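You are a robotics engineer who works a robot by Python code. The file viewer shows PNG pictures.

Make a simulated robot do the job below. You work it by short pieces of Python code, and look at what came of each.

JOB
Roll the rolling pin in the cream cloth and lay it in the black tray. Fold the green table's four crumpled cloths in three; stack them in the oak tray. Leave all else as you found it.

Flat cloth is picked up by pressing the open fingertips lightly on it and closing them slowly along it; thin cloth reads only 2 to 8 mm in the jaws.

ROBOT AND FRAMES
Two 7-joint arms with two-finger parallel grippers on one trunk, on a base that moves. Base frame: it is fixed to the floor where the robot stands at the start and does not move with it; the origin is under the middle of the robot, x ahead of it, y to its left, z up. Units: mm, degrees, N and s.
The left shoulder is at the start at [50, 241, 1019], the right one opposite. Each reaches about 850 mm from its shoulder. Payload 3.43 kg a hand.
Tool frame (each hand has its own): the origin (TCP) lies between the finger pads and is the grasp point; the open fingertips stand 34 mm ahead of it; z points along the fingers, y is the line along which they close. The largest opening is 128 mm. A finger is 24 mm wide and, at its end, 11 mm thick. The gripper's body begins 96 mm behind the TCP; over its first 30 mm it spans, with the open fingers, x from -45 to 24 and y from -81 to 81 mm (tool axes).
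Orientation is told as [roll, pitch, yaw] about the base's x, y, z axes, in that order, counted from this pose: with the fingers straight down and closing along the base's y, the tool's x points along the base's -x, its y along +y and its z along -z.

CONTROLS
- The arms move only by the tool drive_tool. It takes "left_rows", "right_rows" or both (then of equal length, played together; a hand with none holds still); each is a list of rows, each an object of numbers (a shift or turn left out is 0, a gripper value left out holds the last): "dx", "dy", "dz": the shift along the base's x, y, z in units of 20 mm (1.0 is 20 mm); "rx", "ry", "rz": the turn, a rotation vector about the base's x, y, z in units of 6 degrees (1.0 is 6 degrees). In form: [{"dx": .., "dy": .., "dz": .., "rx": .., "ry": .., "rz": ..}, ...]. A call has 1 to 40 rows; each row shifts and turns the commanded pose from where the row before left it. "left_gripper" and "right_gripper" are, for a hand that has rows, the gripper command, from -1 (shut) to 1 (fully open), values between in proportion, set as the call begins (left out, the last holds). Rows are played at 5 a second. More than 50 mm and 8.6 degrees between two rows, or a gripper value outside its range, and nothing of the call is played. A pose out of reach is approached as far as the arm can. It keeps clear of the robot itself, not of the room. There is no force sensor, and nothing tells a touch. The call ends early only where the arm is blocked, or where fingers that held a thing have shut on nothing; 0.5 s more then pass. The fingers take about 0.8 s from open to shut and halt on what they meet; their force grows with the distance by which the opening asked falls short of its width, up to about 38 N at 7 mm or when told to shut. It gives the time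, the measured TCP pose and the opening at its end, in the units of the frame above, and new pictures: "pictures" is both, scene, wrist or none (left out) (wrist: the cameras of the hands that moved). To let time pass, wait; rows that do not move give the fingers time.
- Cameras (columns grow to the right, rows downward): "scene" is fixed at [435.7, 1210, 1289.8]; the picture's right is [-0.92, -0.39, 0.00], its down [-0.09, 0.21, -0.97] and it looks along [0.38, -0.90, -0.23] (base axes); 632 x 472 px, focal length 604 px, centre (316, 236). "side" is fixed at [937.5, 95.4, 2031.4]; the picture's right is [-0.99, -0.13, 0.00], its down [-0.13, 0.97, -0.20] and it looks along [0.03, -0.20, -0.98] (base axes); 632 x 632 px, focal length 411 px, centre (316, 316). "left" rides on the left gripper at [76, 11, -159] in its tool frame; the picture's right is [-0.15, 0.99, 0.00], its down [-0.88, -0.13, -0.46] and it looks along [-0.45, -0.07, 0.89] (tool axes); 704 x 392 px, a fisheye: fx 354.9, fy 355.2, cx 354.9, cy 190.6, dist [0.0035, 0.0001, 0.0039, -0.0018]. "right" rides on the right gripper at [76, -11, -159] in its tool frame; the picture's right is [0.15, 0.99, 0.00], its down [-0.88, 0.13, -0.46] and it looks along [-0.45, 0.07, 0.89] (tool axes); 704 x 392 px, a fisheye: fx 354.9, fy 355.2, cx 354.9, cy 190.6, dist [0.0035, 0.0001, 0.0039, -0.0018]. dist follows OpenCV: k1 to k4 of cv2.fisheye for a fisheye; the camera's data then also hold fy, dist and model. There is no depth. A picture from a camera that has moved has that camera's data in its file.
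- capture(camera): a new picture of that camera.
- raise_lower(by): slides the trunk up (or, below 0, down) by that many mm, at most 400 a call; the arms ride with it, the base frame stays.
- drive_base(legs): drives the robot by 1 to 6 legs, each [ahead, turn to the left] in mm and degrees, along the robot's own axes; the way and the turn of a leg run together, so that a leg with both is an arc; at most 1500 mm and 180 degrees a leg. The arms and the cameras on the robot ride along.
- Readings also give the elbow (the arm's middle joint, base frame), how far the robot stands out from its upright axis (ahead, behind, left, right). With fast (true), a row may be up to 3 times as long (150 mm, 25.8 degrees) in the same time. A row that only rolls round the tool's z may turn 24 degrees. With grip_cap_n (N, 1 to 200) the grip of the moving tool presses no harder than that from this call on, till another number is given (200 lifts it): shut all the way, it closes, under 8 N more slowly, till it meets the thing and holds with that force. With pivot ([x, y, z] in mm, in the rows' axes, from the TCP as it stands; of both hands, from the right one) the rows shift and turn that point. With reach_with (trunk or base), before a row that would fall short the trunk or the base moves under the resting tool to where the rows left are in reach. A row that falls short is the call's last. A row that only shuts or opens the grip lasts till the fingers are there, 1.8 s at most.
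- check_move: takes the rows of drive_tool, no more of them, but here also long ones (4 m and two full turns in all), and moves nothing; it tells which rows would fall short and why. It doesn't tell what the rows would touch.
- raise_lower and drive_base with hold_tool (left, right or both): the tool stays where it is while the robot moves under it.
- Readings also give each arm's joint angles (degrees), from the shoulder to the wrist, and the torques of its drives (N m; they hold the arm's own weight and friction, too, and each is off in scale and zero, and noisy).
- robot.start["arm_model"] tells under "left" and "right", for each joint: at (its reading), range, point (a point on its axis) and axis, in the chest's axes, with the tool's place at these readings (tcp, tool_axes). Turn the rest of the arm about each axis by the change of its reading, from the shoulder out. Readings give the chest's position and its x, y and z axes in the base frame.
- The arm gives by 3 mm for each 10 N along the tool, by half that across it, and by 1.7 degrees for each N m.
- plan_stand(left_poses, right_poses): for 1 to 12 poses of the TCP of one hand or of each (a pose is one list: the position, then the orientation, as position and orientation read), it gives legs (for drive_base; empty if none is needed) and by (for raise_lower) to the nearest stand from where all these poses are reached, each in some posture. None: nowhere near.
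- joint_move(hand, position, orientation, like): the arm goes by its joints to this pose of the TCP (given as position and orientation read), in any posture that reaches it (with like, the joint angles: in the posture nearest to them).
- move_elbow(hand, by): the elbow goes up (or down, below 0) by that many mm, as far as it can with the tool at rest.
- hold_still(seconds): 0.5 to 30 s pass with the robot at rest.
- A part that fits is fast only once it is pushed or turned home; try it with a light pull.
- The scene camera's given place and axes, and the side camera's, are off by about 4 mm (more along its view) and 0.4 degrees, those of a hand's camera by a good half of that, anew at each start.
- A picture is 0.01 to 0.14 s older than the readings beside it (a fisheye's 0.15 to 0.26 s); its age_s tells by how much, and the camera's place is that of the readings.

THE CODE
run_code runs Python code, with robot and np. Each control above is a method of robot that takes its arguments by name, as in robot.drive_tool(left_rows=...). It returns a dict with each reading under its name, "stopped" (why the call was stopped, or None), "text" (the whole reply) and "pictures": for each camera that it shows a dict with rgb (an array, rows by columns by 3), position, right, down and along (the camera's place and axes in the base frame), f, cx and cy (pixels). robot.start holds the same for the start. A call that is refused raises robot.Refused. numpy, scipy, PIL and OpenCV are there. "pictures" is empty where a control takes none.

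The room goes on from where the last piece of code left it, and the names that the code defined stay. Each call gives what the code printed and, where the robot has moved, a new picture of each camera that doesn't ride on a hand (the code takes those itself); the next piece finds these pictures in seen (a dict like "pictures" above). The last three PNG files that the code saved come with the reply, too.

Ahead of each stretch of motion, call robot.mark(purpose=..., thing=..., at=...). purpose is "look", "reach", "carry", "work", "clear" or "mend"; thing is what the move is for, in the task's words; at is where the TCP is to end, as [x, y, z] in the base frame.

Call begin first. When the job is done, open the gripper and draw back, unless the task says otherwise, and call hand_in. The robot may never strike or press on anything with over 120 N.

Request:
begin()

```text
The code runs in /workdir/runs/start0.
time: 0.0
left_position: [372.6, 5.3, 1043.6]
left_orientation: [0.0, 0.0, 0.0]
left_grip_width: 128.1
left_joint angles: [134.0, 11.7, -96.7, 85.0, -47.4, 96.7, -106.8]
left_joint torques: [11.69, 2.58, 3.83, -3.29, -0.09, 0.05, 0.12]
left_elbow: [273.0, 285.0, 1231.0]
right_position: [346.0, -371.9, 1037.0]
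right_orientation: [0.0, 0.0, 0.0]
right_grip_width: 128.1
right_joint angles: [-5.3, 123.0, 31.1, 103.0, -51.5, 102.8, -151.7]
right_joint torques: [6.86, 8.03, 5.44, -3.44, 0.11, -0.08, 0.05]
right_elbow: [83.0, -496.0, 1194.0]
trunk travel left (down, up): [-191.0, 210.0]
robot x, y, heading: [-0.8, -0.5, -0.2]
stands out: [420.0, 280.0, 340.0, 570.0]
chest position: [0.0, 0.0, 1019.4]
chest axes: [[1.0, 0.0, 0.0], [0.0, 1.0, 0.0], [0.0, 0.0, 1.0]]
at 0 s; pictures: scene, side
```

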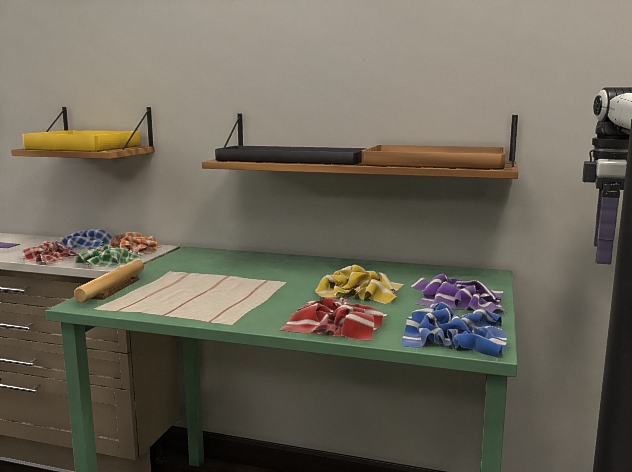

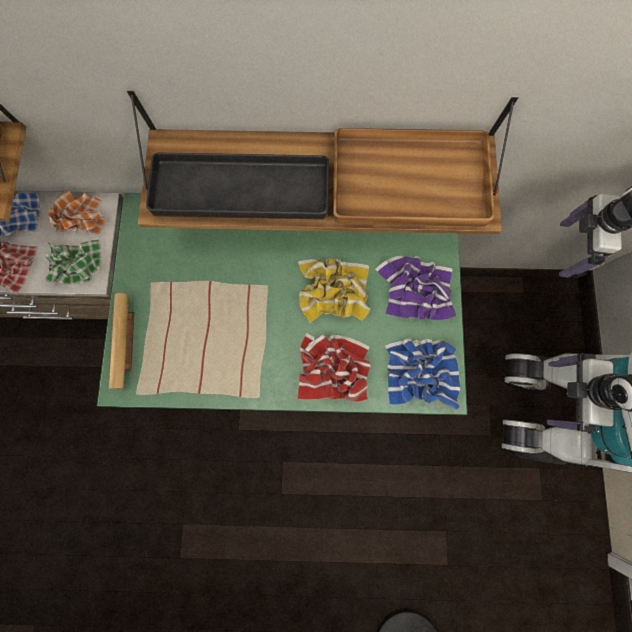

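```python
import json, cv2
from PIL import Image
s=robot.start
for k,v in s.items():
    if k!='pictures': print(k, ':', v if k!='text' else '')
for k,p in s['pictures'].items():
    print(k,{a:(b if a!='rgb' else b.shape) for a,b in p.items()})
print([m for m in dir(robot) if not m.startswith('_')])
def save(img,name,box=None,sc=1):
    im=Image.fromarray(img)
    if box: im=im.crop(box)
    if sc!=1: im=im.resize((int(im.width*sc),int(im.height*sc)),Image.LANCZOS)
    im.save(name)
save(s['pictures']['side']['rgb'],'side.png',(80,80,530,430),3)
save(s['pictures']['scene']['rgb'],'scene.png',(20,90,560,400),2.6)
```

```text
stopped : None
text : 
time : 0.0
left_position : [372.6, 5.3, 1043.6]
left_orientation : [0.0, 0.0, 0.0]
left_grip_width : 128.1
left_joint angles : [134.0, 11.7, -96.7, 85.0, -47.4, 96.7, -106.8]
left_joint torques : [11.69, 2.58, 3.83, -3.29, -0.09, 0.05, 0.12]
left_elbow : [273.0, 285.0, 1231.0]
right_position : [346.0, -371.9, 1037.0]
right_orientation : [0.0, 0.0, 0.0]
right_grip_width : 128.1
right_joint angles : [-5.3, 123.0, 31.1, 103.0, -51.5, 102.8, -151.7]
right_joint torques : [6.86, 8.03, 5.44, -3.44, 0.11, -0.08, 0.05]
right_elbow : [83.0, -496.0, 1194.0]
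trunk travel left (down, up) : [-191.0, 210.0]
robot x, y, heading : [-0.8, -0.5, -0.2]
stands out : [420.0, 280.0, 340.0, 570.0]
chest position : [0.0, 0.0, 1019.4]
chest axes : [[1.0, 0.0, 0.0], [0.0, 1.0, 0.0], [0.0, 0.0, 1.0]]
arm_model : {'left': {'at': [133.97, 11.74, -96.66, 84.97, -47.4, 96.68, -106.79], 'range': [[-66.0, 170.0], [-23.0, 147.0], [-147.0, 147.0], [2.0, 144.0], [-164.0, 164.0], [-115.0, 115.0], [-172.0, 172.0]], 'point': [[50.0, 176.7, 0.0], [50.0, 241.1, 0.0], [115.5, 260.1, 63.2], [273.0, 284.8, 211.9], [314.2, 199.3, 236.5], [372.7, 5.3, 260.2], [372.7, 5.3, 205.2]], 'axis': [[0.0, -1.0, 0.0], [-0.6943, 0.0, 0.7197], [-0.7047, -0.2035, -0.6797], [0.6726, 0.1136, -0.7312], [-0.2869, 0.9509, -0.1163], [0.9574, 0.2889, -0.0002], [0.0002, -0.0001, 1.0]], 'slides': [False, False, False, False, False, False, False], 'tcp': [372.6, 5.3, 24.2], 'tool_axes': [[-1.0, 0.0, 0.0002], [0.0, 1.0, 0.0001], [-0.0002, 0.0001, -1.0]]}, 'right': {'at': [-5.28, 122.97, 31.07, 103.0, -51.47, 102.78, -151.72], 'range': [[-66.0, 170.0], [-23.0, 147.0], [-147.0, 147.0], [2.0, 144.0], [-164.0, 164.0], [-115.0, 115.0], [-172.0, 172.0]], 'point': [[50.0, -176.8, 0.0], [50.0, -241.2, 0.0], [54.7, -319.2, 50.4], [83.4, -495.6, 175.0], [170.8, -466.3, 208.4], [346.0, -372.0, 253.6], [346.0, -372.0, 198.6]], 'axis': [[0.0, -1.0, 0.0], [-0.9958, 0.0, 0.0921], [0.0501, -0.839, 0.5419], [-0.4477, 0.4661, 0.7631], [0.8586, 0.4624, 0.2213], [-0.4742, 0.8804, 0.0003], [0.0, 0.0003, -1.0]], 'slides': [False, False, False, False, False, False, False], 'tcp': [346.0, -371.9, 17.6], 'tool_axes': [[-1.0, -0.0004, 0.0], [-0.0004, 1.0, 0.0003], [0.0, 0.0003, -1.0]]}}
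scene {'position': array([ 435.7, 1210. , 1289.8]), 'right': array([-0.9222, -0.3866,  0.    ]), 'down': array([-0.0873,  0.2082, -0.9742]), 'along': array([ 0.3766, -0.8985, -0.2257]), 'f': 604.1, 'cx': 316.0, 'cy': 236.0, 'age_s': 0.055, 'rgb': (472, 632, 3)}
right {'position': array([ 269.6, -383.7, 1196.1]), 'right': array([-1.474e-01,  9.891e-01,  9.000e-04]), 'down': array([0.8805, 0.1308, 0.4557]), 'along': array([ 0.4506,  0.068 , -0.8902]), 'f': 354.9, 'cx': 354.9, 'cy': 190.6, 'fy': 355.2, 'dist': array([ 0.0035,  0.0001,  0.0039, -0.0018]), 'model': 'fisheye', 'age_s': 0.247, 'rgb': (392, 704, 3)}
left {'position': array([ 296.2,   18. , 1203.1]), 'right': array([1.457e-01, 9.893e-01, 5.000e-04]), 'down': array([ 0.8809, -0.13  ,  0.4551]), 'along': array([ 0.4503, -0.0658, -0.8904]), 'f': 354.9, 'cx': 354.9, 'cy': 190.6, 'fy': 355.2, 'dist': array([ 0.0035,  0.0001,  0.0039, -0.0018]), 'model': 'fisheye', 'age_s': 0.215, 'rgb': (392, 704, 3)}
side {'position': array([ 937.5,   95.4, 2031.4]), 'right': array([-0.9915, -0.1299,  0.    ]), 'down': array([-0.1273,  0.9717, -0.1989]), 'along': array([ 0.0258, -0.1972, -0.98  ]), 'f': 411.0, 'cx': 316.0, 'cy': 316.0, 'age_s': 0.082, 'rgb': (632, 632, 3)}
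['Refused', 'start']
at 0 s; pictures: side.png, scene.png
```

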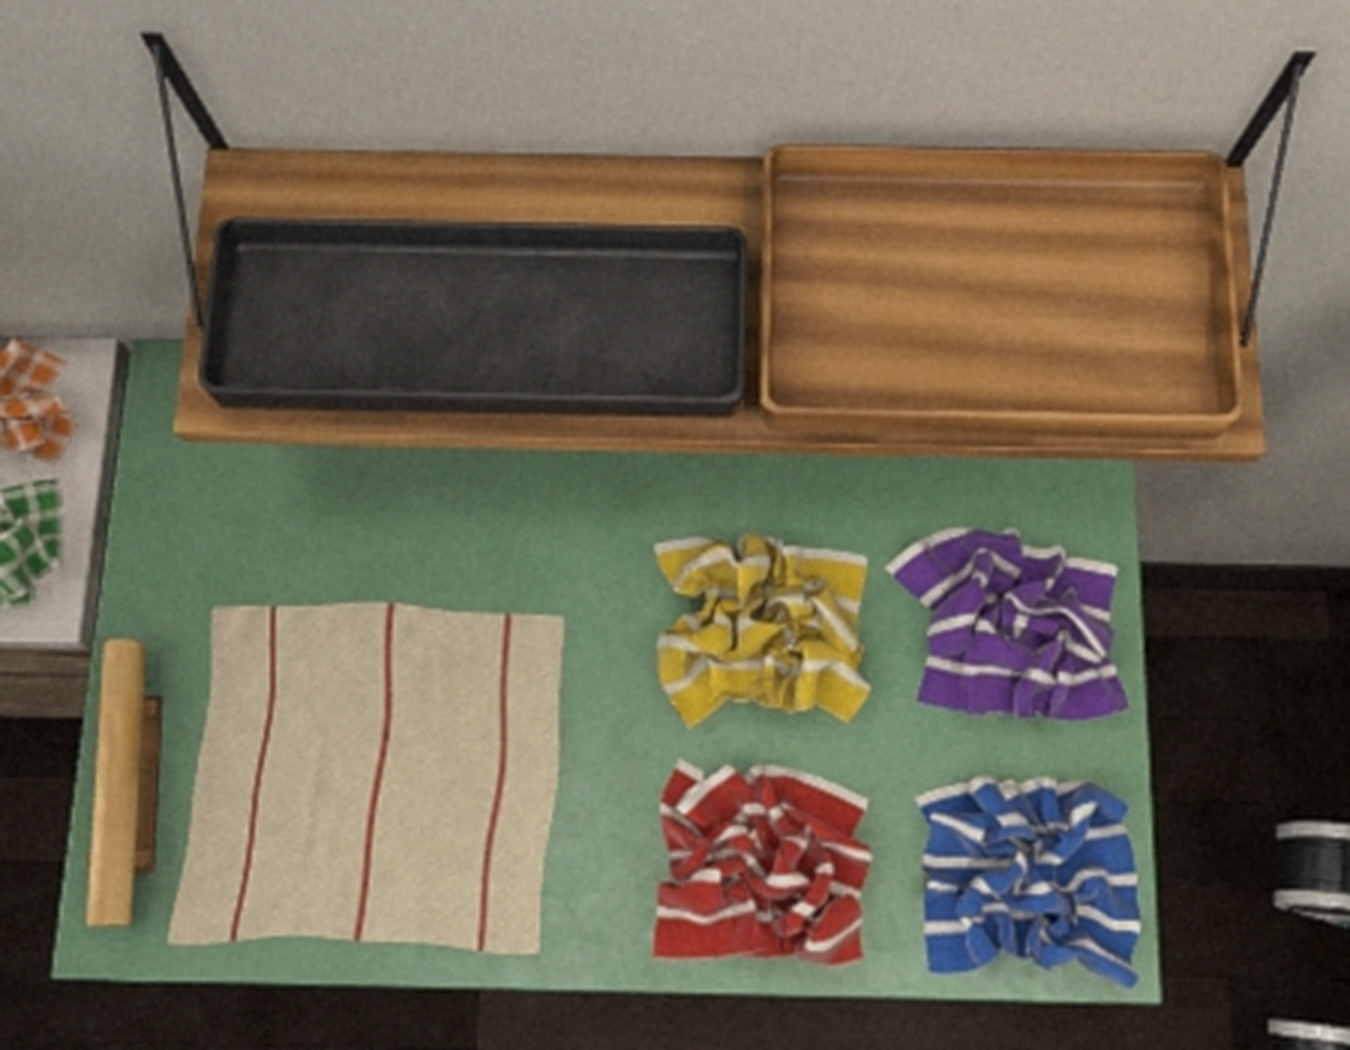

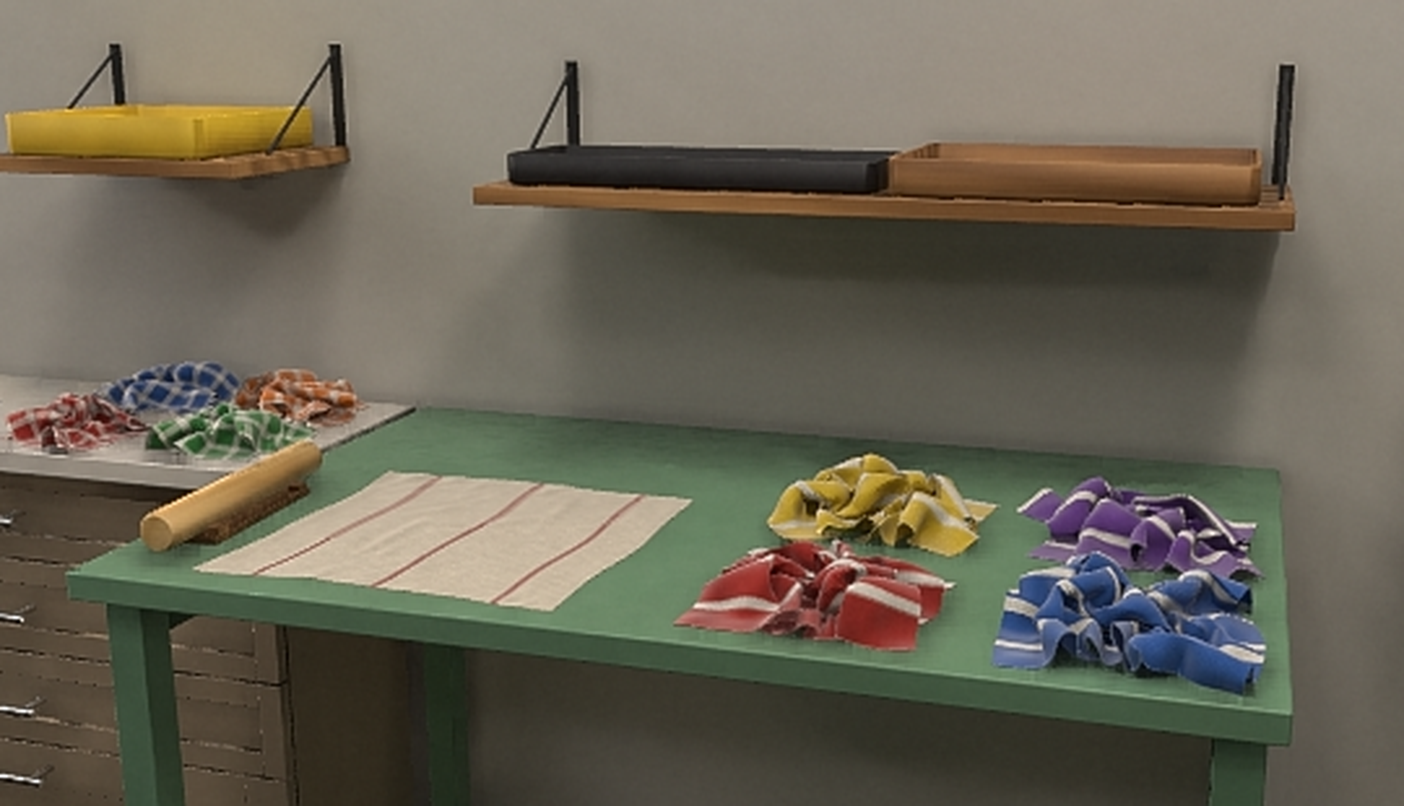

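```python
def ray(p,uv):
    u,v=uv
    if p.get('model')=='fisheye':
        K=np.array([[p['f'],0,p['cx']],[0,p['fy'],p['cy']],[0,0,1.]])
        x,y=cv2.fisheye.undistortPoints(np.array([[[u,v]]],float),K,np.array(p['dist'],float))[0,0]
    else:
        x=(u-p['cx'])/p['f']; y=(v-p['cy'])/p['f']
    d=np.array(p['along'])+x*np.array(p['right'])+y*np.array(p['down'])
    return np.array(p['position'],float), d/np.linalg.norm(d)
def onz(p,uv,z):
    o,d=ray(p,uv); return o+d*(z-o[2])/d[2]
def tri(*obs):
    A=np.zeros((3,3));b=np.zeros(3);L=[]
    for p,uv in obs:
        o,d=ray(p,uv);M=np.eye(3)-np.outer(d,d);A+=M;b+=M@o;L.append((o,M))
    X=np.linalg.solve(A,b)
    return X,max(np.linalg.norm(M@(X-o)) for o,M in L)
def proj(p,X):
    X=np.atleast_2d(np.array(X,float))-np.array(p['position'])
    c=np.stack([X@np.array(p['right']),X@np.array(p['down']),X@np.array(p['along'])],1)
    if p.get('model')=='fisheye':
        r=np.hypot(c[:,0],c[:,1]);th=np.arctan2(r,c[:,2]);k=p['dist']
        td=th*(1+k[0]*th**2+k[1]*th**4+k[2]*th**6+k[3]*th**8)
        sc=td/np.maximum(r,1e-9)
        return np.stack([p['cx']+p['f']*c[:,0]*sc,p['cy']+p['fy']*c[:,1]*sc],1)
    return np.stack([p['cx']+p['f']*c[:,0]/c[:,2],p['cy']+p['f']*c[:,1]/c[:,2]],1)
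SC=s['pictures']['scene'];SD=s['pictures']['side']
np.set_printoptions(precision=1,suppress=True,linewidth=160)
sd=lambda u,v:(80+u/3-0.5+0.0,80+v/3-0.5)
sc_=lambda u,v:(20+u/2.6-0.5,90+v/2.6-0.5)
pairs={
'table FL':((51,978),(68,573)),
'table FR':((1161,1002),(1291,714)),
'table BL':((133,340),(417,407)),
'cream FL':((168,943),(194,569)),
'cream FR':((539,953),(552,610)),
'cream BR':((565,617),(692,500)),
'cream BL':((213,606),(389,472)),
'shelf FL top':((175,431),(473,187)),
'shelf FR top':((1265,453),(1294,210)),
'red FL':((654,956),(675,625)),
'pin front':((109,923),(155,533)),
'pin back':((124,645),(309,452)),
'oak FR top':((1238,418),(1259,171)),
'oak FL top':((763,409),(890,160)),
'oak BR top':((1227,155),(1258,150)),
'oak BL top':((768,147),(930,143)),
'blk FL top':((203,388),(508,155)),
'blk FR top':((743,400),(878,166)),
'brk R top':((1305,55),(1287,65)),
'brk L top':((152,35),(571,62)),
}
for k,(a,b) in pairs.items():
    X,e=tri((SD,sd(*a)),(SC,sc_(*b)));print(k,X,round(e,1))
save(s['pictures']['left']['rgb'],'l.png',None,1.5)
save(s['pictures']['right']['rgb'],'r.png',None,1.5)
```

```text
table FL [1572.9  193.9  789.9] 5.2
table FR [495.4  78.4 792.3] 1.1
table BL [1655.4 -484.   782.5] 2.2
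cream FL [1465.9  146.4  792.4] 4.2
cream FR [1103.2  109.9  792.7] 1.9
cream BR [1132.1 -232.9  789. ] 0.5
cream BL [1497.3 -198.   788.5] 2.6
shelf FL top [1412.5 -262.  1108. ] 3.5
shelf FR top [ 552.3 -352.7 1112.1] 1.0
red FL [990.8  98.3 792. ] 1.6
pin front [1518.1  135.1  816.7] 2.3
pin back [1561.7 -139.4  820.8] 4.5
oak FR top [ 588.  -362.1 1146.5] 0.5
oak FL top [ 948.6 -322.6 1147.4] 2.1
oak BR top [ 610.4 -585.3 1149.7] 2.5
oak BL top [ 973.6 -547.2 1148. ] 0.5
blk FL top [1381.2 -286.6 1142. ] 3.3
blk FR top [ 964.8 -331.7 1140. ] 2.4
brk R top [ 589.7 -606.4 1239.7] 1.2
brk L top [1430.7 -517.3 1236.2] 3.2
at 0 s; pictures: l.png, r.png
```

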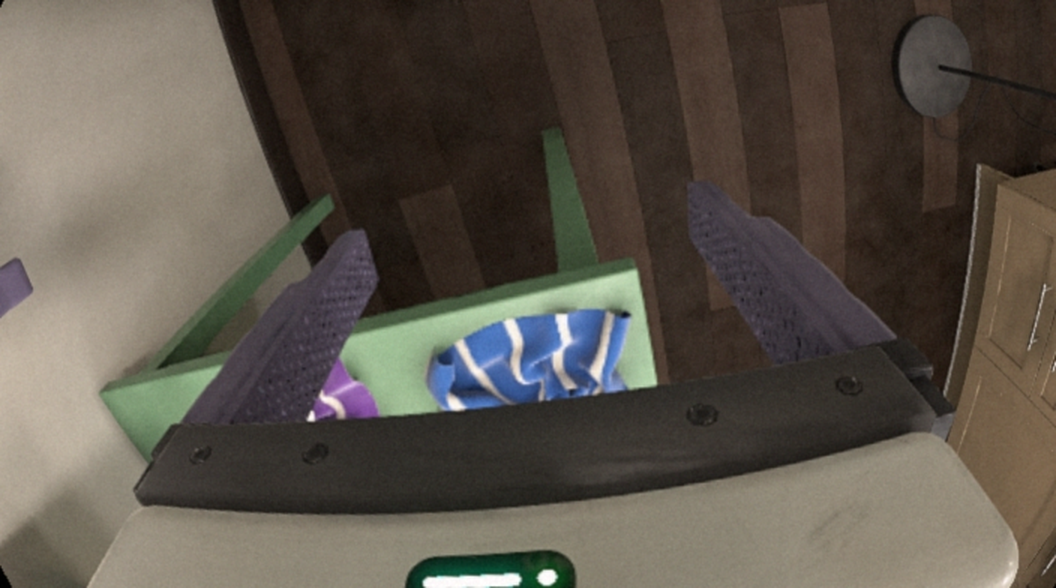

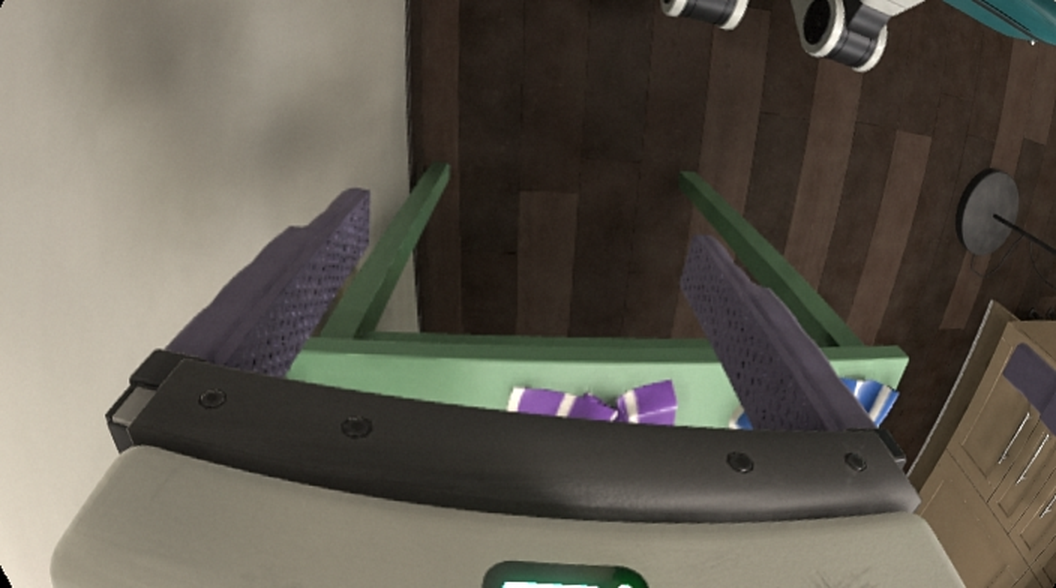

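```python
import time
ang=np.radians(6.12);O=np.array([495.4,78.4,0])
Uv=np.array([np.sin(ang),-np.cos(ang),0]);Vv=np.array([np.cos(ang),np.sin(ang),0]);Zv=np.array([0,0,1.])
RT=np.stack([Uv,Vv,Zv],1)
def T(X): return (np.array(X,float)-O)@RT
def B(X): return np.array(X,float)@RT.T+O
R_=s['pictures']['right'];L_=s['pictures']['left']
for nm,a,b in [('wheelR',(524,372),(705/1.5,5/1.5)),('wheelL',(524,437),(848/1.5,42/1.5))]:
    print(nm,tri((SD,a),(R_,b)))
X,e=tri((L_,(938/1.5,66/1.5)),(R_,(993/1.5,214/1.5)));print('stand',X,e,T(X))
print('disc top edge',onz(SD,(408,612),10),T(onz(SD,(408,612),10)))
for uv in [(600,400),(608,520),(618,630),(610,555),(590,270),(470,268)]:
    print(uv,onz(SD,uv,0),T(onz(SD,uv,0)))
print('cab',tri((L_,(979/1.5,166/1.5)),(R_,(991/1.5,302/1.5))))
print('table corners by wrist',tri((L_,(634/1.5,260/1.5)),(R_,(903/1.5,347/1.5))),onz(L_,(636/1.5,269/1.5),790),onz(R_,(908/1.5,358/1.5),790),onz(L_,(102/1.5,393/1.5),790))
save(SD['rgb'],'side.png',(440,150,632,632),2.5)
# rectified top view
def topview(p,z,u0=-50,u1=480,v0=-30,v1=1120,res=0.8,name='top.png',grid=50,marks=()):
    vs=np.arange(v1,v0,-res);us=np.arange(u1,u0,-res)
    VV,UU=np.meshgrid(vs,us)
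    P=B(np.stack([UU.ravel(),VV.ravel(),np.full(UU.size,z)],1))
    uv=proj(p,P).astype(np.float32)
    im=cv2.remap(p['rgb'],uv[:,0].reshape(UU.shape),uv[:,1].reshape(UU.shape),cv2.INTER_CUBIC)
    raw=im.copy()
    if grid:
        ov=im.copy()
        for u in range(int(np.ceil(u0/grid))*grid,int(u1),grid):
            y=int(round((u1-u)/res));cv2.line(ov,(0,y),(im.shape[1],y),(255,255,255),1);cv2.putText(im,str(u),(2,y-2),0,0.45,(255,255,0),1);cv2.putText(ov,str(u),(2,y-2),0,0.45,(255,255,0),1)
        for v in range(int(np.ceil(v0/grid))*grid,int(v1),grid):
            x=int(round((v1-v)/res));cv2.line(ov,(x,0),(x,im.shape[0]),(255,255,255),1);cv2.putText(im,str(v),(x+2,12),0,0.45,(255,255,0),1);cv2.putText(ov,str(v),(x+2,12),0,0.45,(255,255,0),1)
        im=cv2.addWeighted(im,0.75,ov,0.25,0)
    for m in marks:
        cv2.drawMarker(im,(int(round((v1-m[1])/res)),int(round((u1-m[0])/res))),(0,255,255),cv2.MARKER_CROSS,12,1)
    if name: Image.fromarray(im).save(name)
    return raw
_=topview(SD,791)
```

```text
wheelR (array([ 160.6, -127.4,  408.2]), np.float64(21.035784996722306))
wheelL (array([148.6, 124.1, 404.1]), np.float64(15.844079639276183))
stand [ 409.6 1079.2   18.2] 0.09416505284863134 [-1004.2    21.3    18.2]
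disc top edge [419.5 947.6  10. ] [-872.3   17.2   10. ]
(600, 400) [-426.5  -80.5    0. ] [  59.7 -933.6    0. ]
(608, 520) [-459.4  458.5    0. ] [-479.7 -908.9    0. ]
(618, 630) [-498.2  902.5    0. ] [-925.3 -900.1    0. ]
(610, 555) [-466.9  605.1    0. ] [-626.3 -900.6    0. ]
(590, 270) [-379.6 -737.2    0. ] [ 717.7 -956.9    0. ]
(470, 268) [ 235.1 -667.6    0. ] [ 714.  -338.4    0. ]
cab (array([ 712.9, 1330.4,  -28.2]), np.float64(0.5025298409068621))
table corners by wrist (array([497.6,  79.4, 778.1]), np.float64(1.042226592596604)) [502.   78.9 790. ] [503.4  83.  790. ] [ 579.3 -598.6  790. ]
at 0 s; pictures: side.png, top.png
```

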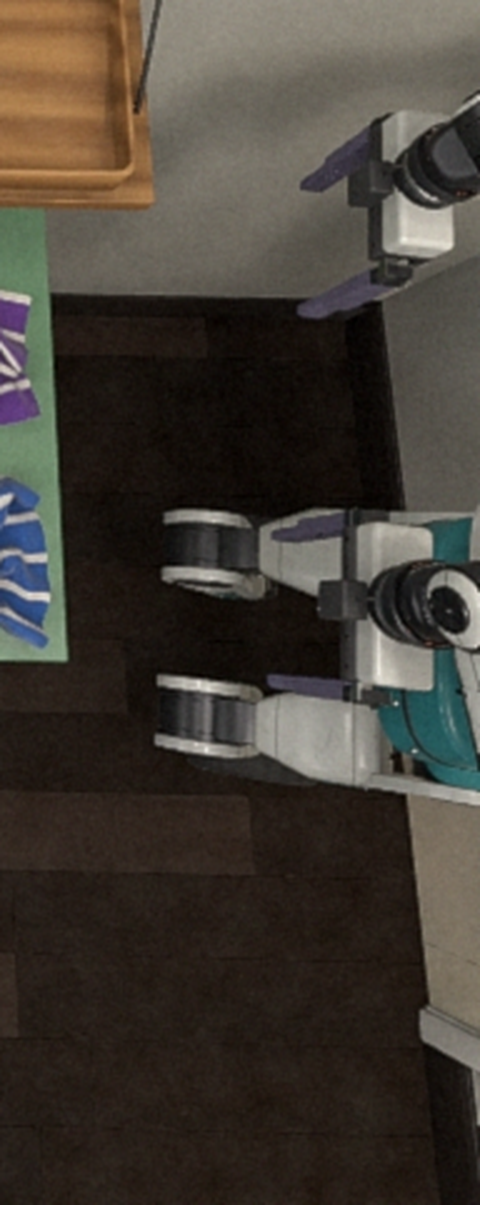

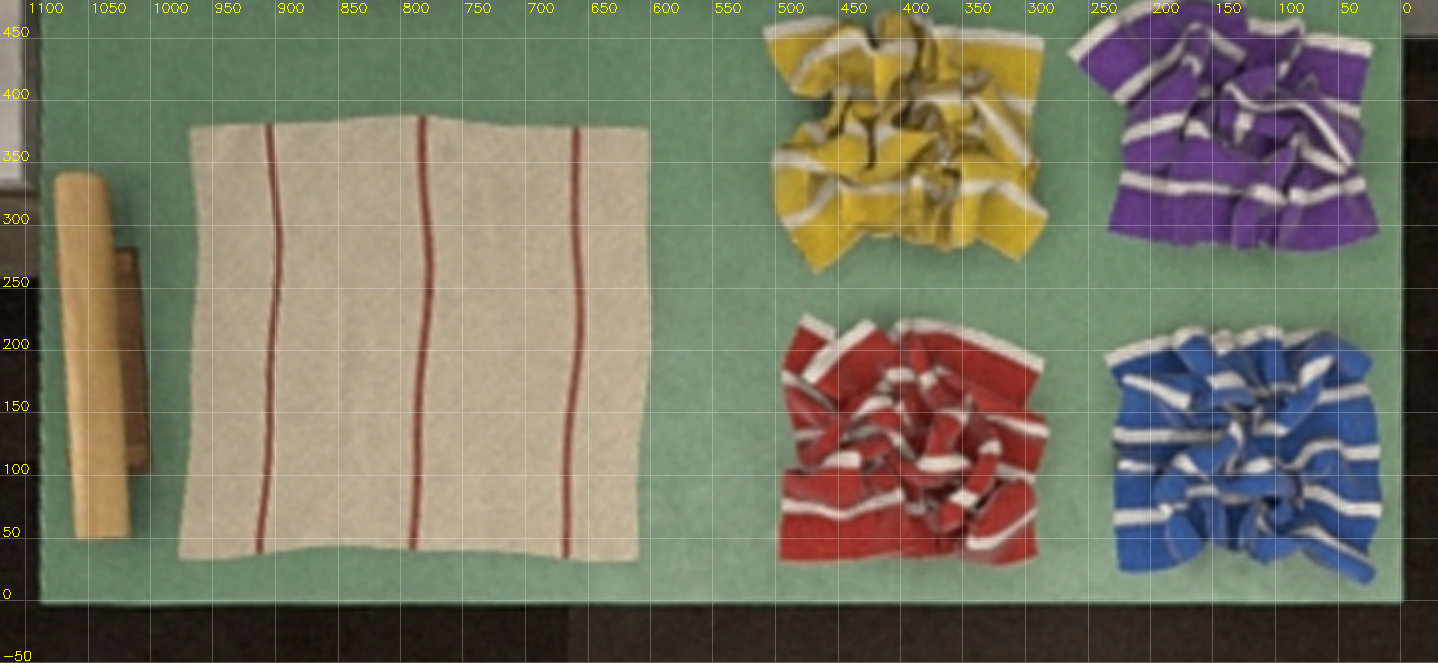

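```python
save(SC['rgb'],'a.png',(560,70,632,290),5)
save(SD['rgb'],'b.png',(545,180,632,295),8)
im=Image.fromarray(L_['rgb']).crop((100,100,640,330)).resize((1620,690),Image.LANCZOS);im.save('c.png')
```

```text
at 0 s; pictures: a.png, b.png, c.png
```

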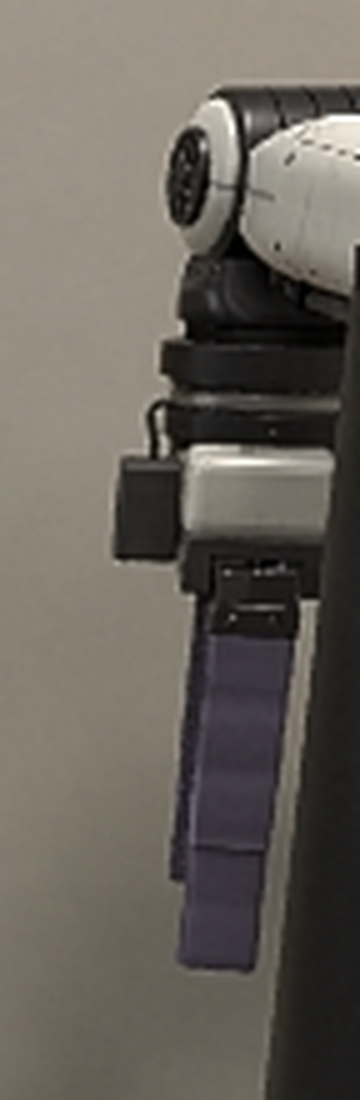

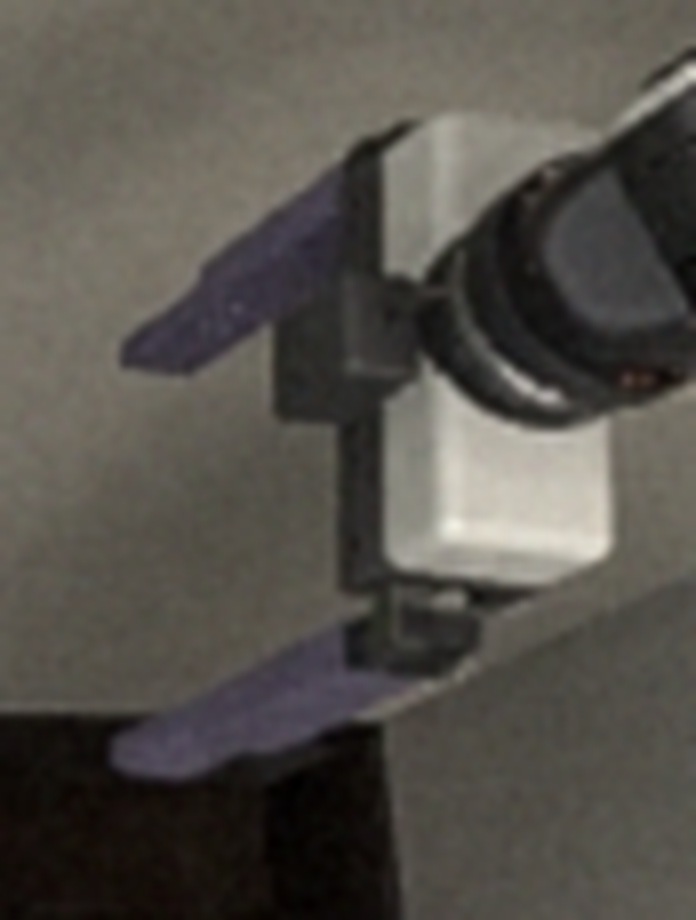

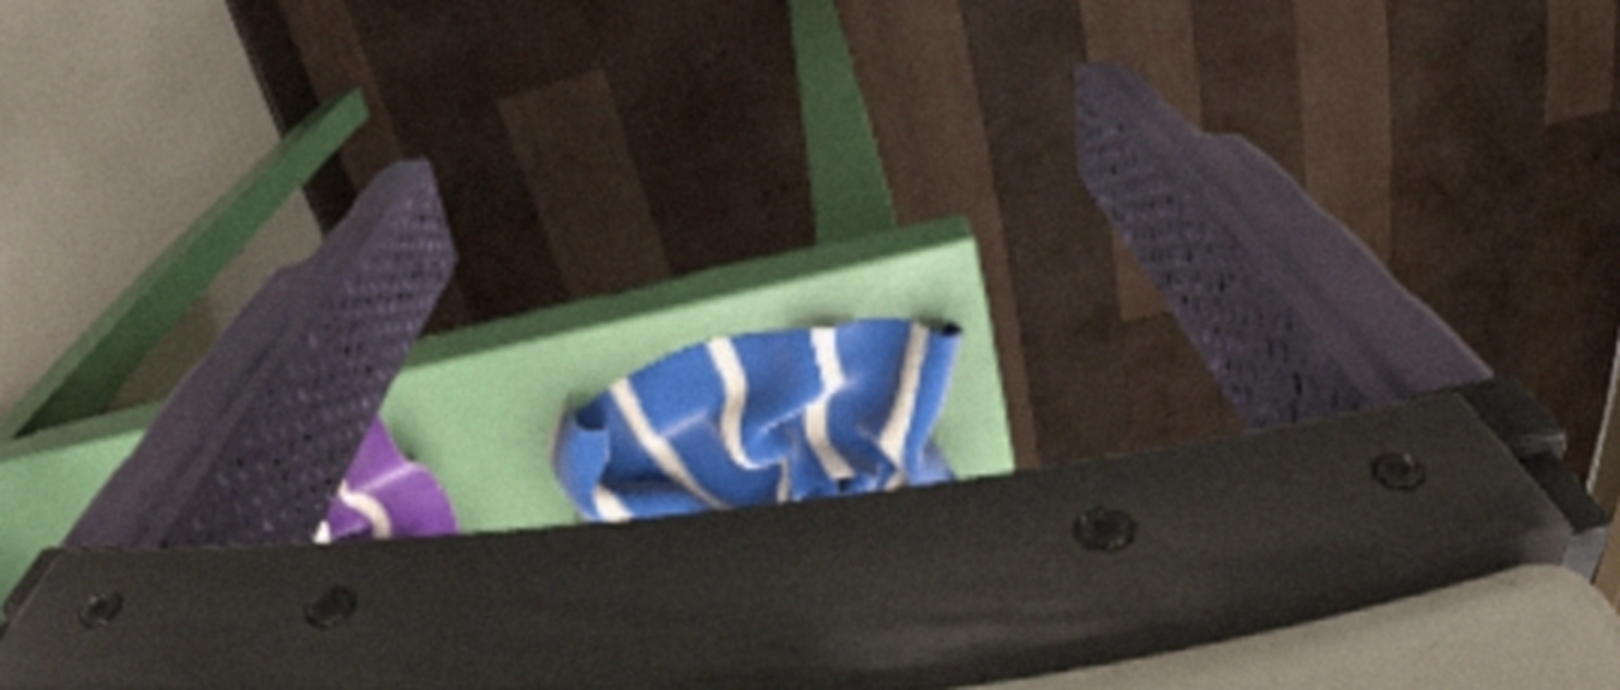

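```python
from scipy.spatial.transform import Rotation as Rot
from scipy.optimize import least_squares
AM=s['arm_model']
R0=np.diag([-1.,1,-1])
def fk(h,q,full=False):
    m=AM[h];R=np.eye(3);t=np.zeros(3);pts=[]
    for i in range(7):
        a=np.array(m['axis'][i]);a=a/np.linalg.norm(a);p=np.array(m['point'][i])
        pts.append(R@p+t)
        Ri=Rot.from_rotvec(a*np.radians(q[i]-m['at'][i])).as_matrix()
        t=R@(p-Ri@p)+t;R=R@Ri
    P=R@np.array(m['tcp'])+t;Rt=R@np.array(m['tool_axes']).T
    return (P,Rt,pts) if full else (P,Rt)
def rz(a): return Rot.from_euler('z',a,degrees=True).as_matrix()
def ry(a): return Rot.from_euler('y',a,degrees=True).as_matrix()
def rx(a): return Rot.from_euler('x',a,degrees=True).as_matrix()
# tool orientation in table frame: yaw about z, then side tilt (fingers toward +V for side>0), then forward tilt (fingers toward +U)
def ori(yaw=0,fwd=0,side=0): return ry(-fwd)@rx(side)@rz(yaw)@R0
def ik(h,P,R,q0,w=0.02):
    lo,hi=np.array(AM[h]['range']).T
    def f(q):
        p,r=fk(h,q);return np.r_[p-P,Rot.from_matrix(r@R.T).as_rotvec()*200,w*(q-q0)]
    r=least_squares(f,np.clip(q0,lo+2.1,hi-2.1),bounds=(lo+2,hi-2),max_nfev=60)
    return r.x,np.linalg.norm(r.fun[:6])
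def test(stand,items):
    u,v,hd,z=stand
    for nm,h,tip,o in items:
        R=ori(*o);P=np.array(tip,float)-34*R[:,2]
        Rc=rz(hd).T;Pc=Rc@(P-np.array([u,v,z]));Rc=Rc@R
        best=None
        for q0 in ([20,60,0,90,0,60,0],[60,70,-40,80,-40,80,-60],[60,70,40,80,-40,80,-100],[30,60,-30,80,60,60,90]):
            q,e=ik(h,Pc,Rc,np.array(q0,float))
            if best is None or e<best[1]-0.3: best=(q,e)
            if e<0.3: break
        print(nm,h,'err %.0f'%best[1],best[0].round(),'elbow',fk(h,best[0],True)[2][3].round())
items=[('pin','left',(191,1030,808),(0,0,0)),('pinplace','left',(140,786,800),(-90,0,0)),
('edge','left',(55,896,790),(-90,0,0)),('edge','right',(55,676,790),(90,0,0)),
('palm0','right',(160,786,830),(0,70,0)),('palm1','right',(470,786,805),(0,70,0)),
('rollgrasp','right',(380,786,800),(90,25,0)),('tray','right',(530,632,1125),(90,30,0))]
test((-290,760,0,1200),items)
for h in ('left','right'):
    print(h,[np.round(p) for p in fk(h,np.zeros(7),True)[2]],fk(h,np.zeros(7)))
```

```text
pin left err 0 [  40.   37.  -39.   93.   52. -104.   33.] elbow [ 227.  418. -184.]
pinplace left err 0 [ 62.  16. -79.  91.  63. -93. -18.] elbow [ 320.  306. -139.]
edge left err 0 [  28.   28.  -48.  119. -137.  112.  150.] elbow [ 193.  375. -241.]
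edge right err 0 [  32.   21.  -55.  115. -139.  113.  156.] elbow [ 218. -336. -243.]
palm0 right err 0 [-25. -18. -38. 103. -81. -36.  57.] elbow [ -59. -132. -269.]
palm1 right err 0 [ 49. -20. -41.  17. -66. -32.  99.] elbow [ 276. -120. -175.]
rollgrasp right err 0 [ 57. -18. -34.  36.   4. -71. -54.] elbow [ 303. -136. -147.]
tray right err 36 [ 102.   -6.  -70.    8. -115.   67.  104.] elbow [ 348. -189.   69.]
left [array([ 50., 177.,   0.]), array([ 50., 241.,   0.]), array([ 50., 241., -93.]), array([  70.,  241., -310.]), array([  50.,  241., -406.]), array([  50.,  241., -610.]), array([  50.,  241., -665.])] (array([  49.9,  241.3, -846.1]), array([[-1.,  0.,  0.],
       [ 0.,  1.,  0.],
       [-0.,  0., -1.]]))
right [array([  50., -177.,    0.]), array([  50., -241.,    0.]), array([  50., -241.,  -93.]), array([  70., -241., -310.]), array([  50., -241., -406.]), array([  50., -241., -610.]), array([  50., -241., -665.])] (array([  49.9, -241.1, -846. ]), array([[-1.,  0., -0.],
       [ 0.,  1.,  0.],
       [ 0.,  0., -1.]]))
at 0 s; pictures: none, as the robot has not moved
```

```python
def simlegs(p,legs):
    u,v,h=p;out=[]
    for d,a in legs:
        n=40
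        for i in range(n):
            hm=np.radians(h+a/n/2);u+=d/n*np.cos(hm);v+=d/n*np.sin(hm);h+=a/n;out.append((u,v,h))
    return np.array(out)
def basepose(r):
    x,y,h=r['robot x, y, heading'];p=T([x,y,0]);return np.array([p[0],p[1],h+83.88])
p0=np.array([*T([0,0,0])[:2],83.88])
def f(x):
    return simlegs(p0,[[0,72],[x[0],-66],[x[1],-89.88]])[-1,:2]-[-330,690]
x=least_squares(f,[1100,300]).x
legs=[[0,72],[float(x[0]),-66],[float(x[1]),-89.88]]
path=simlegs(p0,legs);print(legs,path[::8].round());print('corner clearance',np.hypot(path[:,0],path[:,1]).min(),'min U',path[:,0].min())
```

```text
[[0, 72], [1182.825262587668, -66], [395.4431162184617, -89.88]] [[  25. -501.   86.]
 [  25. -501.  100.]
 [  25. -501.  114.]
 [  25. -501.  129.]
 [  25. -501.  143.]
 [  -2. -488.  154.]
 [-201. -362.  141.]
 [-366. -194.  128.]
 [-489.    8.  115.]
 [-562.  233.  101.]
 [-582.  448.   88.]
 [-566.  526.   70.]
 [-528.  594.   52.]
 [-470.  648.   34.]
 [-398.  681.   16.]]
corner clearance 403.8458448544572 min U -582.0986196197024
at 0 s; pictures: none, as the robot has not moved
```

```python
robot.mark(purpose="reach",thing="rolling pin",at=[float(a) for a in B([191,1030,845])])
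t0=time.time()
r=robot.raise_lower(by=160);print(r['text'])
r=robot.drive_base(legs=[[0,72],[1183,-66],[395,-90]]);print(r['text']);print(basepose(r),time.time()-t0)
```

```text
time: 2.5
left_position: [372.8, 5.4, 1202.9]
left_orientation: [0.0, 0.0, 0.0]
left_grip_width: 128.1
left_joint angles: [134.0, 11.8, -96.8, 85.1, -47.3, 96.6, -106.8]
left_joint torques: [12.15, 1.99, 4.06, -3.54, -0.01, 0.15, 0.07]
left_elbow: [273.0, 285.0, 1391.0]
right_position: [346.0, -372.0, 1196.0]
right_orientation: [0.0, 0.0, 0.0]
right_grip_width: 128.1
right_joint angles: [-5.3, 122.9, 31.0, 103.1, -51.5, 102.7, -151.7]
right_joint torques: [6.91, 8.52, 5.82, -3.69, 0.21, -0.01, 0.01]
right_elbow: [83.0, -496.0, 1354.0]
trunk travel left (down, up): [-351.0, 50.0]
robot x, y, heading: [-0.8, -0.5, -0.2]
stands out: [420.0, 280.0, 340.0, 570.0]
chest position: [0.1, -0.0, 1179.3]
chest axes: [[1.0, 0.0, -0.0001], [0.0, 1.0, 0.0], [0.0001, 0.0, 1.0]]
time: 15.7
left_position: [1199.5, 187.0, 1203.5]
left_orientation: [0.0, 0.0, -80.8]
left_grip_width: 128.1
left_joint angles: [133.9, 11.8, -96.6, 85.1, -47.4, 96.7, -106.7]
left_joint torques: [11.8, 3.19, 3.83, -2.94, -0.13, -0.03, 0.14]
left_elbow: [1460.0, 329.0, 1391.0]
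right_position: [822.7, 152.3, 1197.2]
right_orientation: [0.1, 0.0, -80.8]
right_grip_width: 128.1
right_joint angles: [-5.3, 123.0, 31.1, 102.9, -51.5, 102.8, -151.8]
right_joint torques: [7.01, 8.42, 5.33, -3.21, 0.07, -0.07, 0.07]
right_elbow: [659.0, 392.0, 1354.0]
trunk travel left (down, up): [-351.0, 50.0]
robot x, y, heading: [1138.9, 555.1, -80.8]
stands out: [420.0, 280.0, 340.0, 570.0]
chest position: [1134.5, 553.6, 1179.3]
chest axes: [[0.16, -0.9871, 0.0003], [0.9871, 0.16, -0.0001], [0.0, 0.0003, 1.0]]
cut short: leg 2, 3
[-405.4  690.7    3.1] 5.246685028076172
at 16 s; pictures: scene, side
```

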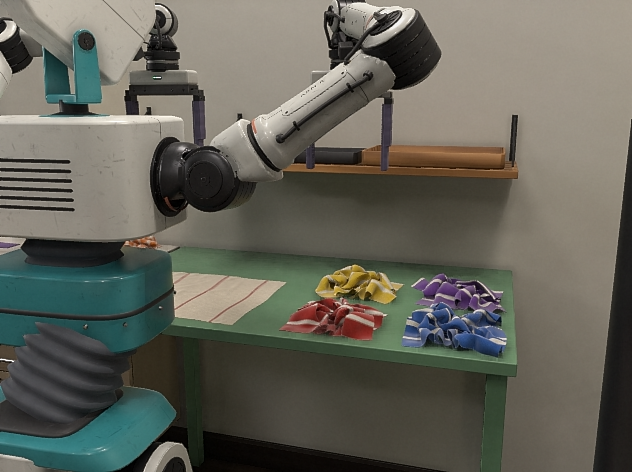

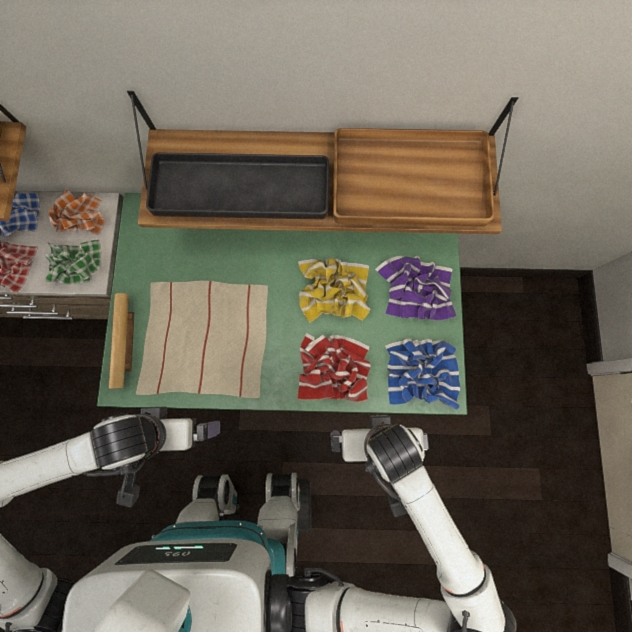

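```python
print(r['stopped'],{k:v for k,v in r.items() if k not in('pictures','text')}.keys())
S1=seen['side'];C1=seen['scene']
for nm,uv,z in [('knee',(282,473),480),('waist',(235,521),800),('waist',(235,521),950),('chest',(185,541),1240)]:
    print(nm,T(onz(S1,uv,z)))
print('chest',T(r['chest position']))
print('pelvis',T(tri((S1,(283,556)),(C1,(176,415)))[0]),tri((S1,(283,556)),(C1,(176,415)))[1])
pl=robot.capture(camera='left');print(pl.keys())
```

```text
None dict_keys(['stopped', 'time', 'left_position', 'left_orientation', 'left_grip_width', 'left_joint angles', 'left_joint torques', 'left_elbow', 'right_position', 'right_orientation', 'right_grip_width', 'right_joint angles', 'right_joint torques', 'right_elbow', 'trunk travel left (down, up)', 'robot x, y, heading', 'stands out', 'chest position', 'chest axes', 'cut short'])
knee [-230.4  556.8  480. ]
waist [-305.8  658.4  800. ]
waist [-264.8  632.   950. ]
chest [-220.5  667.2 1240. ]
chest [-404.4  686.1 1179.3]
pelvis [-384.7  515.7  811.1] 5.810948616879136
dict_keys(['stopped', 'text', 'taken', 'pictures'])
at 16 s; pictures: none, as the robot has not moved
```

```python
from scipy.interpolate import PchipInterpolator, CubicSpline
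from scipy.spatial.transform import Slerp
H=('left','right')
def meas(r,h):
    R=RT.T@Rot.from_euler('xyz',r[h+'_orientation'],degrees=True).as_matrix()@R0
    return T(r[h+'_position'])+34*R[:,2],R
CMD={};LAST={}
def sync(r,hands=H):
    LAST['r']=r
    for h in hands: CMD[h]=meas(r,h)
def gval(w): return float(np.clip(w/64.0-1,-1,1))
def mkrows(h,poses):
    p,R=CMD[h];rows=[]
    for p2,R2 in poses:
        d=RT@((p2-34*R2[:,2])-(p-34*R[:,2]))/20
        w=RT@Rot.from_matrix(R2@R.T).as_rotvec(degrees=True)/6
        rows.append(dict(dx=float(d[0]),dy=float(d[1]),dz=float(d[2]),rx=float(w[0]),ry=float(w[1]),rz=float(w[2])))
        p,R=p2,R2
    return rows
def plan(W,v=40,w=7.5,n=None,ease=2.0):
    # W: hand -> list of (tip, ori tuple or matrix or None); same count for both hands
    P={};Rs={}
    for h,wp in W.items():
        P[h]=[CMD[h][0]];Rs[h]=[CMD[h][1]]
        for p,o in wp:
            P[h].append(np.array(p,float) if p is not None else P[h][-1])
            Rs[h].append(Rs[h][-1] if o is None else (ori(*o) if np.ndim(o)==1 else o))
    m=len(next(iter(P.values())))
    vs=np.broadcast_to(v,(m-1,));c=[0]
    for i in range(1,m):
        k=1e-3
        for h in W:
            a=np.degrees(Rot.from_matrix(Rs[h][i]@Rs[h][i-1].T).magnitude())
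            d=np.linalg.norm((P[h][i]-34*Rs[h][i][:,2])-(P[h][i-1]-34*Rs[h][i-1][:,2]))
            k=max(k,d/vs[i-1],a/w)
        c.append(c[-1]+k)
    c=np.array(c);N=n or int(np.ceil(c[-1]+ease*0.6))
    while True:
        t=np.arange(N)+0.5;sp=np.minimum(1,np.minimum(t,N-t)/ease) if ease else np.ones(N)
        ss=np.cumsum(sp)/sp.sum()*c[-1];ss[-1]=c[-1];ss=np.minimum(ss,c[-1])
        out={}
        for h in W:
            pp=PchipInterpolator(c,np.array(P[h]))(ss);rr=Slerp(c,Rot.from_matrix(Rs[h]))(ss).as_matrix()
            out[h]=list(zip(pp,rr))
        ok=all(np.linalg.norm([q['dx'],q['dy'],q['dz']])<2.47 and np.linalg.norm([q['rx'],q['ry'],q['rz']])<1.42 for h in W for q in mkrows(h,out[h]))
        if ok: return out
        N+=1
def report(r):
    for h in H:
        p,R=meas(r,h)
        print(h,'tip',p,'err',p-CMD[h][0],'aerr %.1f'%np.degrees(Rot.from_matrix(R@CMD[h][1].T).magnitude()),'w',r[h+'_grip_width'],'q',np.round(r[h+'_joint angles']))
    extra={k:v for k,v in r.items() if not k.startswith(('left_','right_')) and k not in('pictures','text','trunk travel left (down, up)','robot x, y, heading','stands out','chest position','chest axes') and v is not None}
    print(extra,'chest z',r['chest position'][2])
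def play(out,lg=None,rg=None,pics='none',quiet=False,**kw):
    N=len(next(iter(out.values())))
    for i0 in range(0,N,40):
        a={h+'_rows':mkrows(h,out[h][i0:i0+40]) for h in out}
        if lg is not None: a['left_gripper']=gval(lg)
        if rg is not None: a['right_gripper']=gval(rg)
        r=robot.drive_tool(pictures=pics,**a,**kw);LAST['r']=r
        for h in out: CMD[h]=out[h][min(i0+39,N-1)]
        bad=r['stopped'] or any(np.linalg.norm(meas(r,h)[0]-CMD[h][0])>12 for h in out)
        if bad:
            report(r);print(r['text']);raise RuntimeError('move ended short')
    if not quiet: report(r)
    return r
def W_(L,R): return {h:w for h,w in (('left',L),('right',R)) if w is not None}
def move(L=None,R=None,v=40,w=7.5,n=None,ease=2.0,**kw): return play(plan(W_(L,R),v,w,n,ease),**kw)
def check(L=None,R=None,v=45,w=8):
    out=plan(W_(L,R),v,w,None,0);N=len(next(iter(out.values())));st=int(np.ceil(N/40))
    idx=sorted(set(list(range(st-1,N,st))+[N-1]))[-40:]
    r=robot.check_move(**{h+'_rows':mkrows(h,[out[h][i] for i in idx]) for h in out});print(len(idx),'rows:',r['text'])
    return r
def mark(purpose,thing,tip): robot.mark(purpose=purpose,thing=thing,at=[round(float(a),1) for a in B(np.array(tip,float)+[0,0,34])])
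def cap(c): return robot.capture(camera=c)['pictures'][c]
r=robot.drive_base(legs=[[115,-3]]);sync(r);print(basepose(r),T(r['chest position']));report(r)
check(L=[((191,1030,900),(3,0,0)),((191,1030,808),None),((191,1030,900),None),((140,786,880),(90,0,0)),((140,786,800),None)])
```

```text
[-293.8  687.3   -0. ] [-291.4  689.1 1179.3]
left tip [  80.9  694.9 1169.6] err [0. 0. 0.] aerr 0.0 w 128.1 q [ 134.   12.  -97.   85.  -47.   97. -107.]
right tip [  55.   317.3 1163.2] err [0. 0. 0.] aerr 0.0 w 128.1 q [  -5.  123.   31.  103.  -52.  103. -152.]
{'time': 17.4} chest z 1179.3
36 rows: every row is in reach
at 17 s; pictures: scene, side
```

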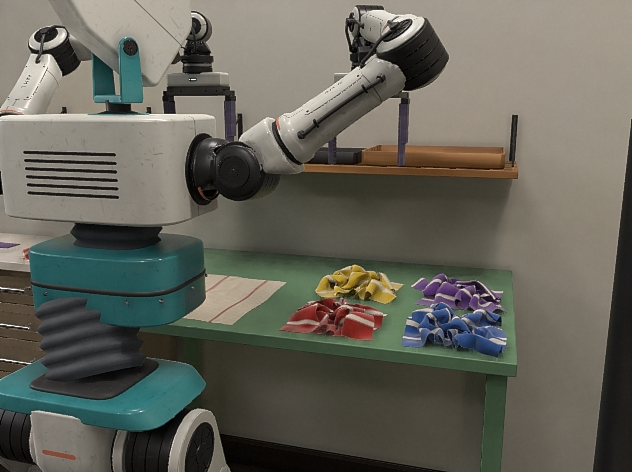

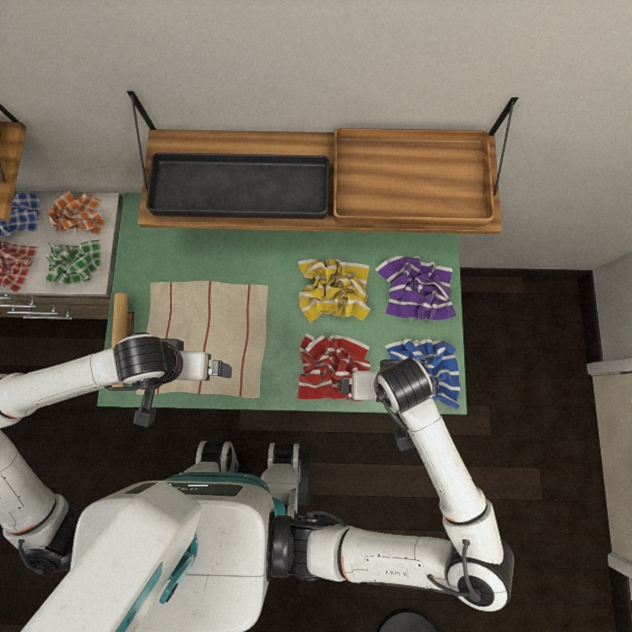

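```python
L1=cap('left');R1=cap('right')
save(L1['rgb'],'l.png',None,2);save(R1['rgb'],'r.png',None,2)
```

```text
at 17 s; pictures: l.png, r.png
```

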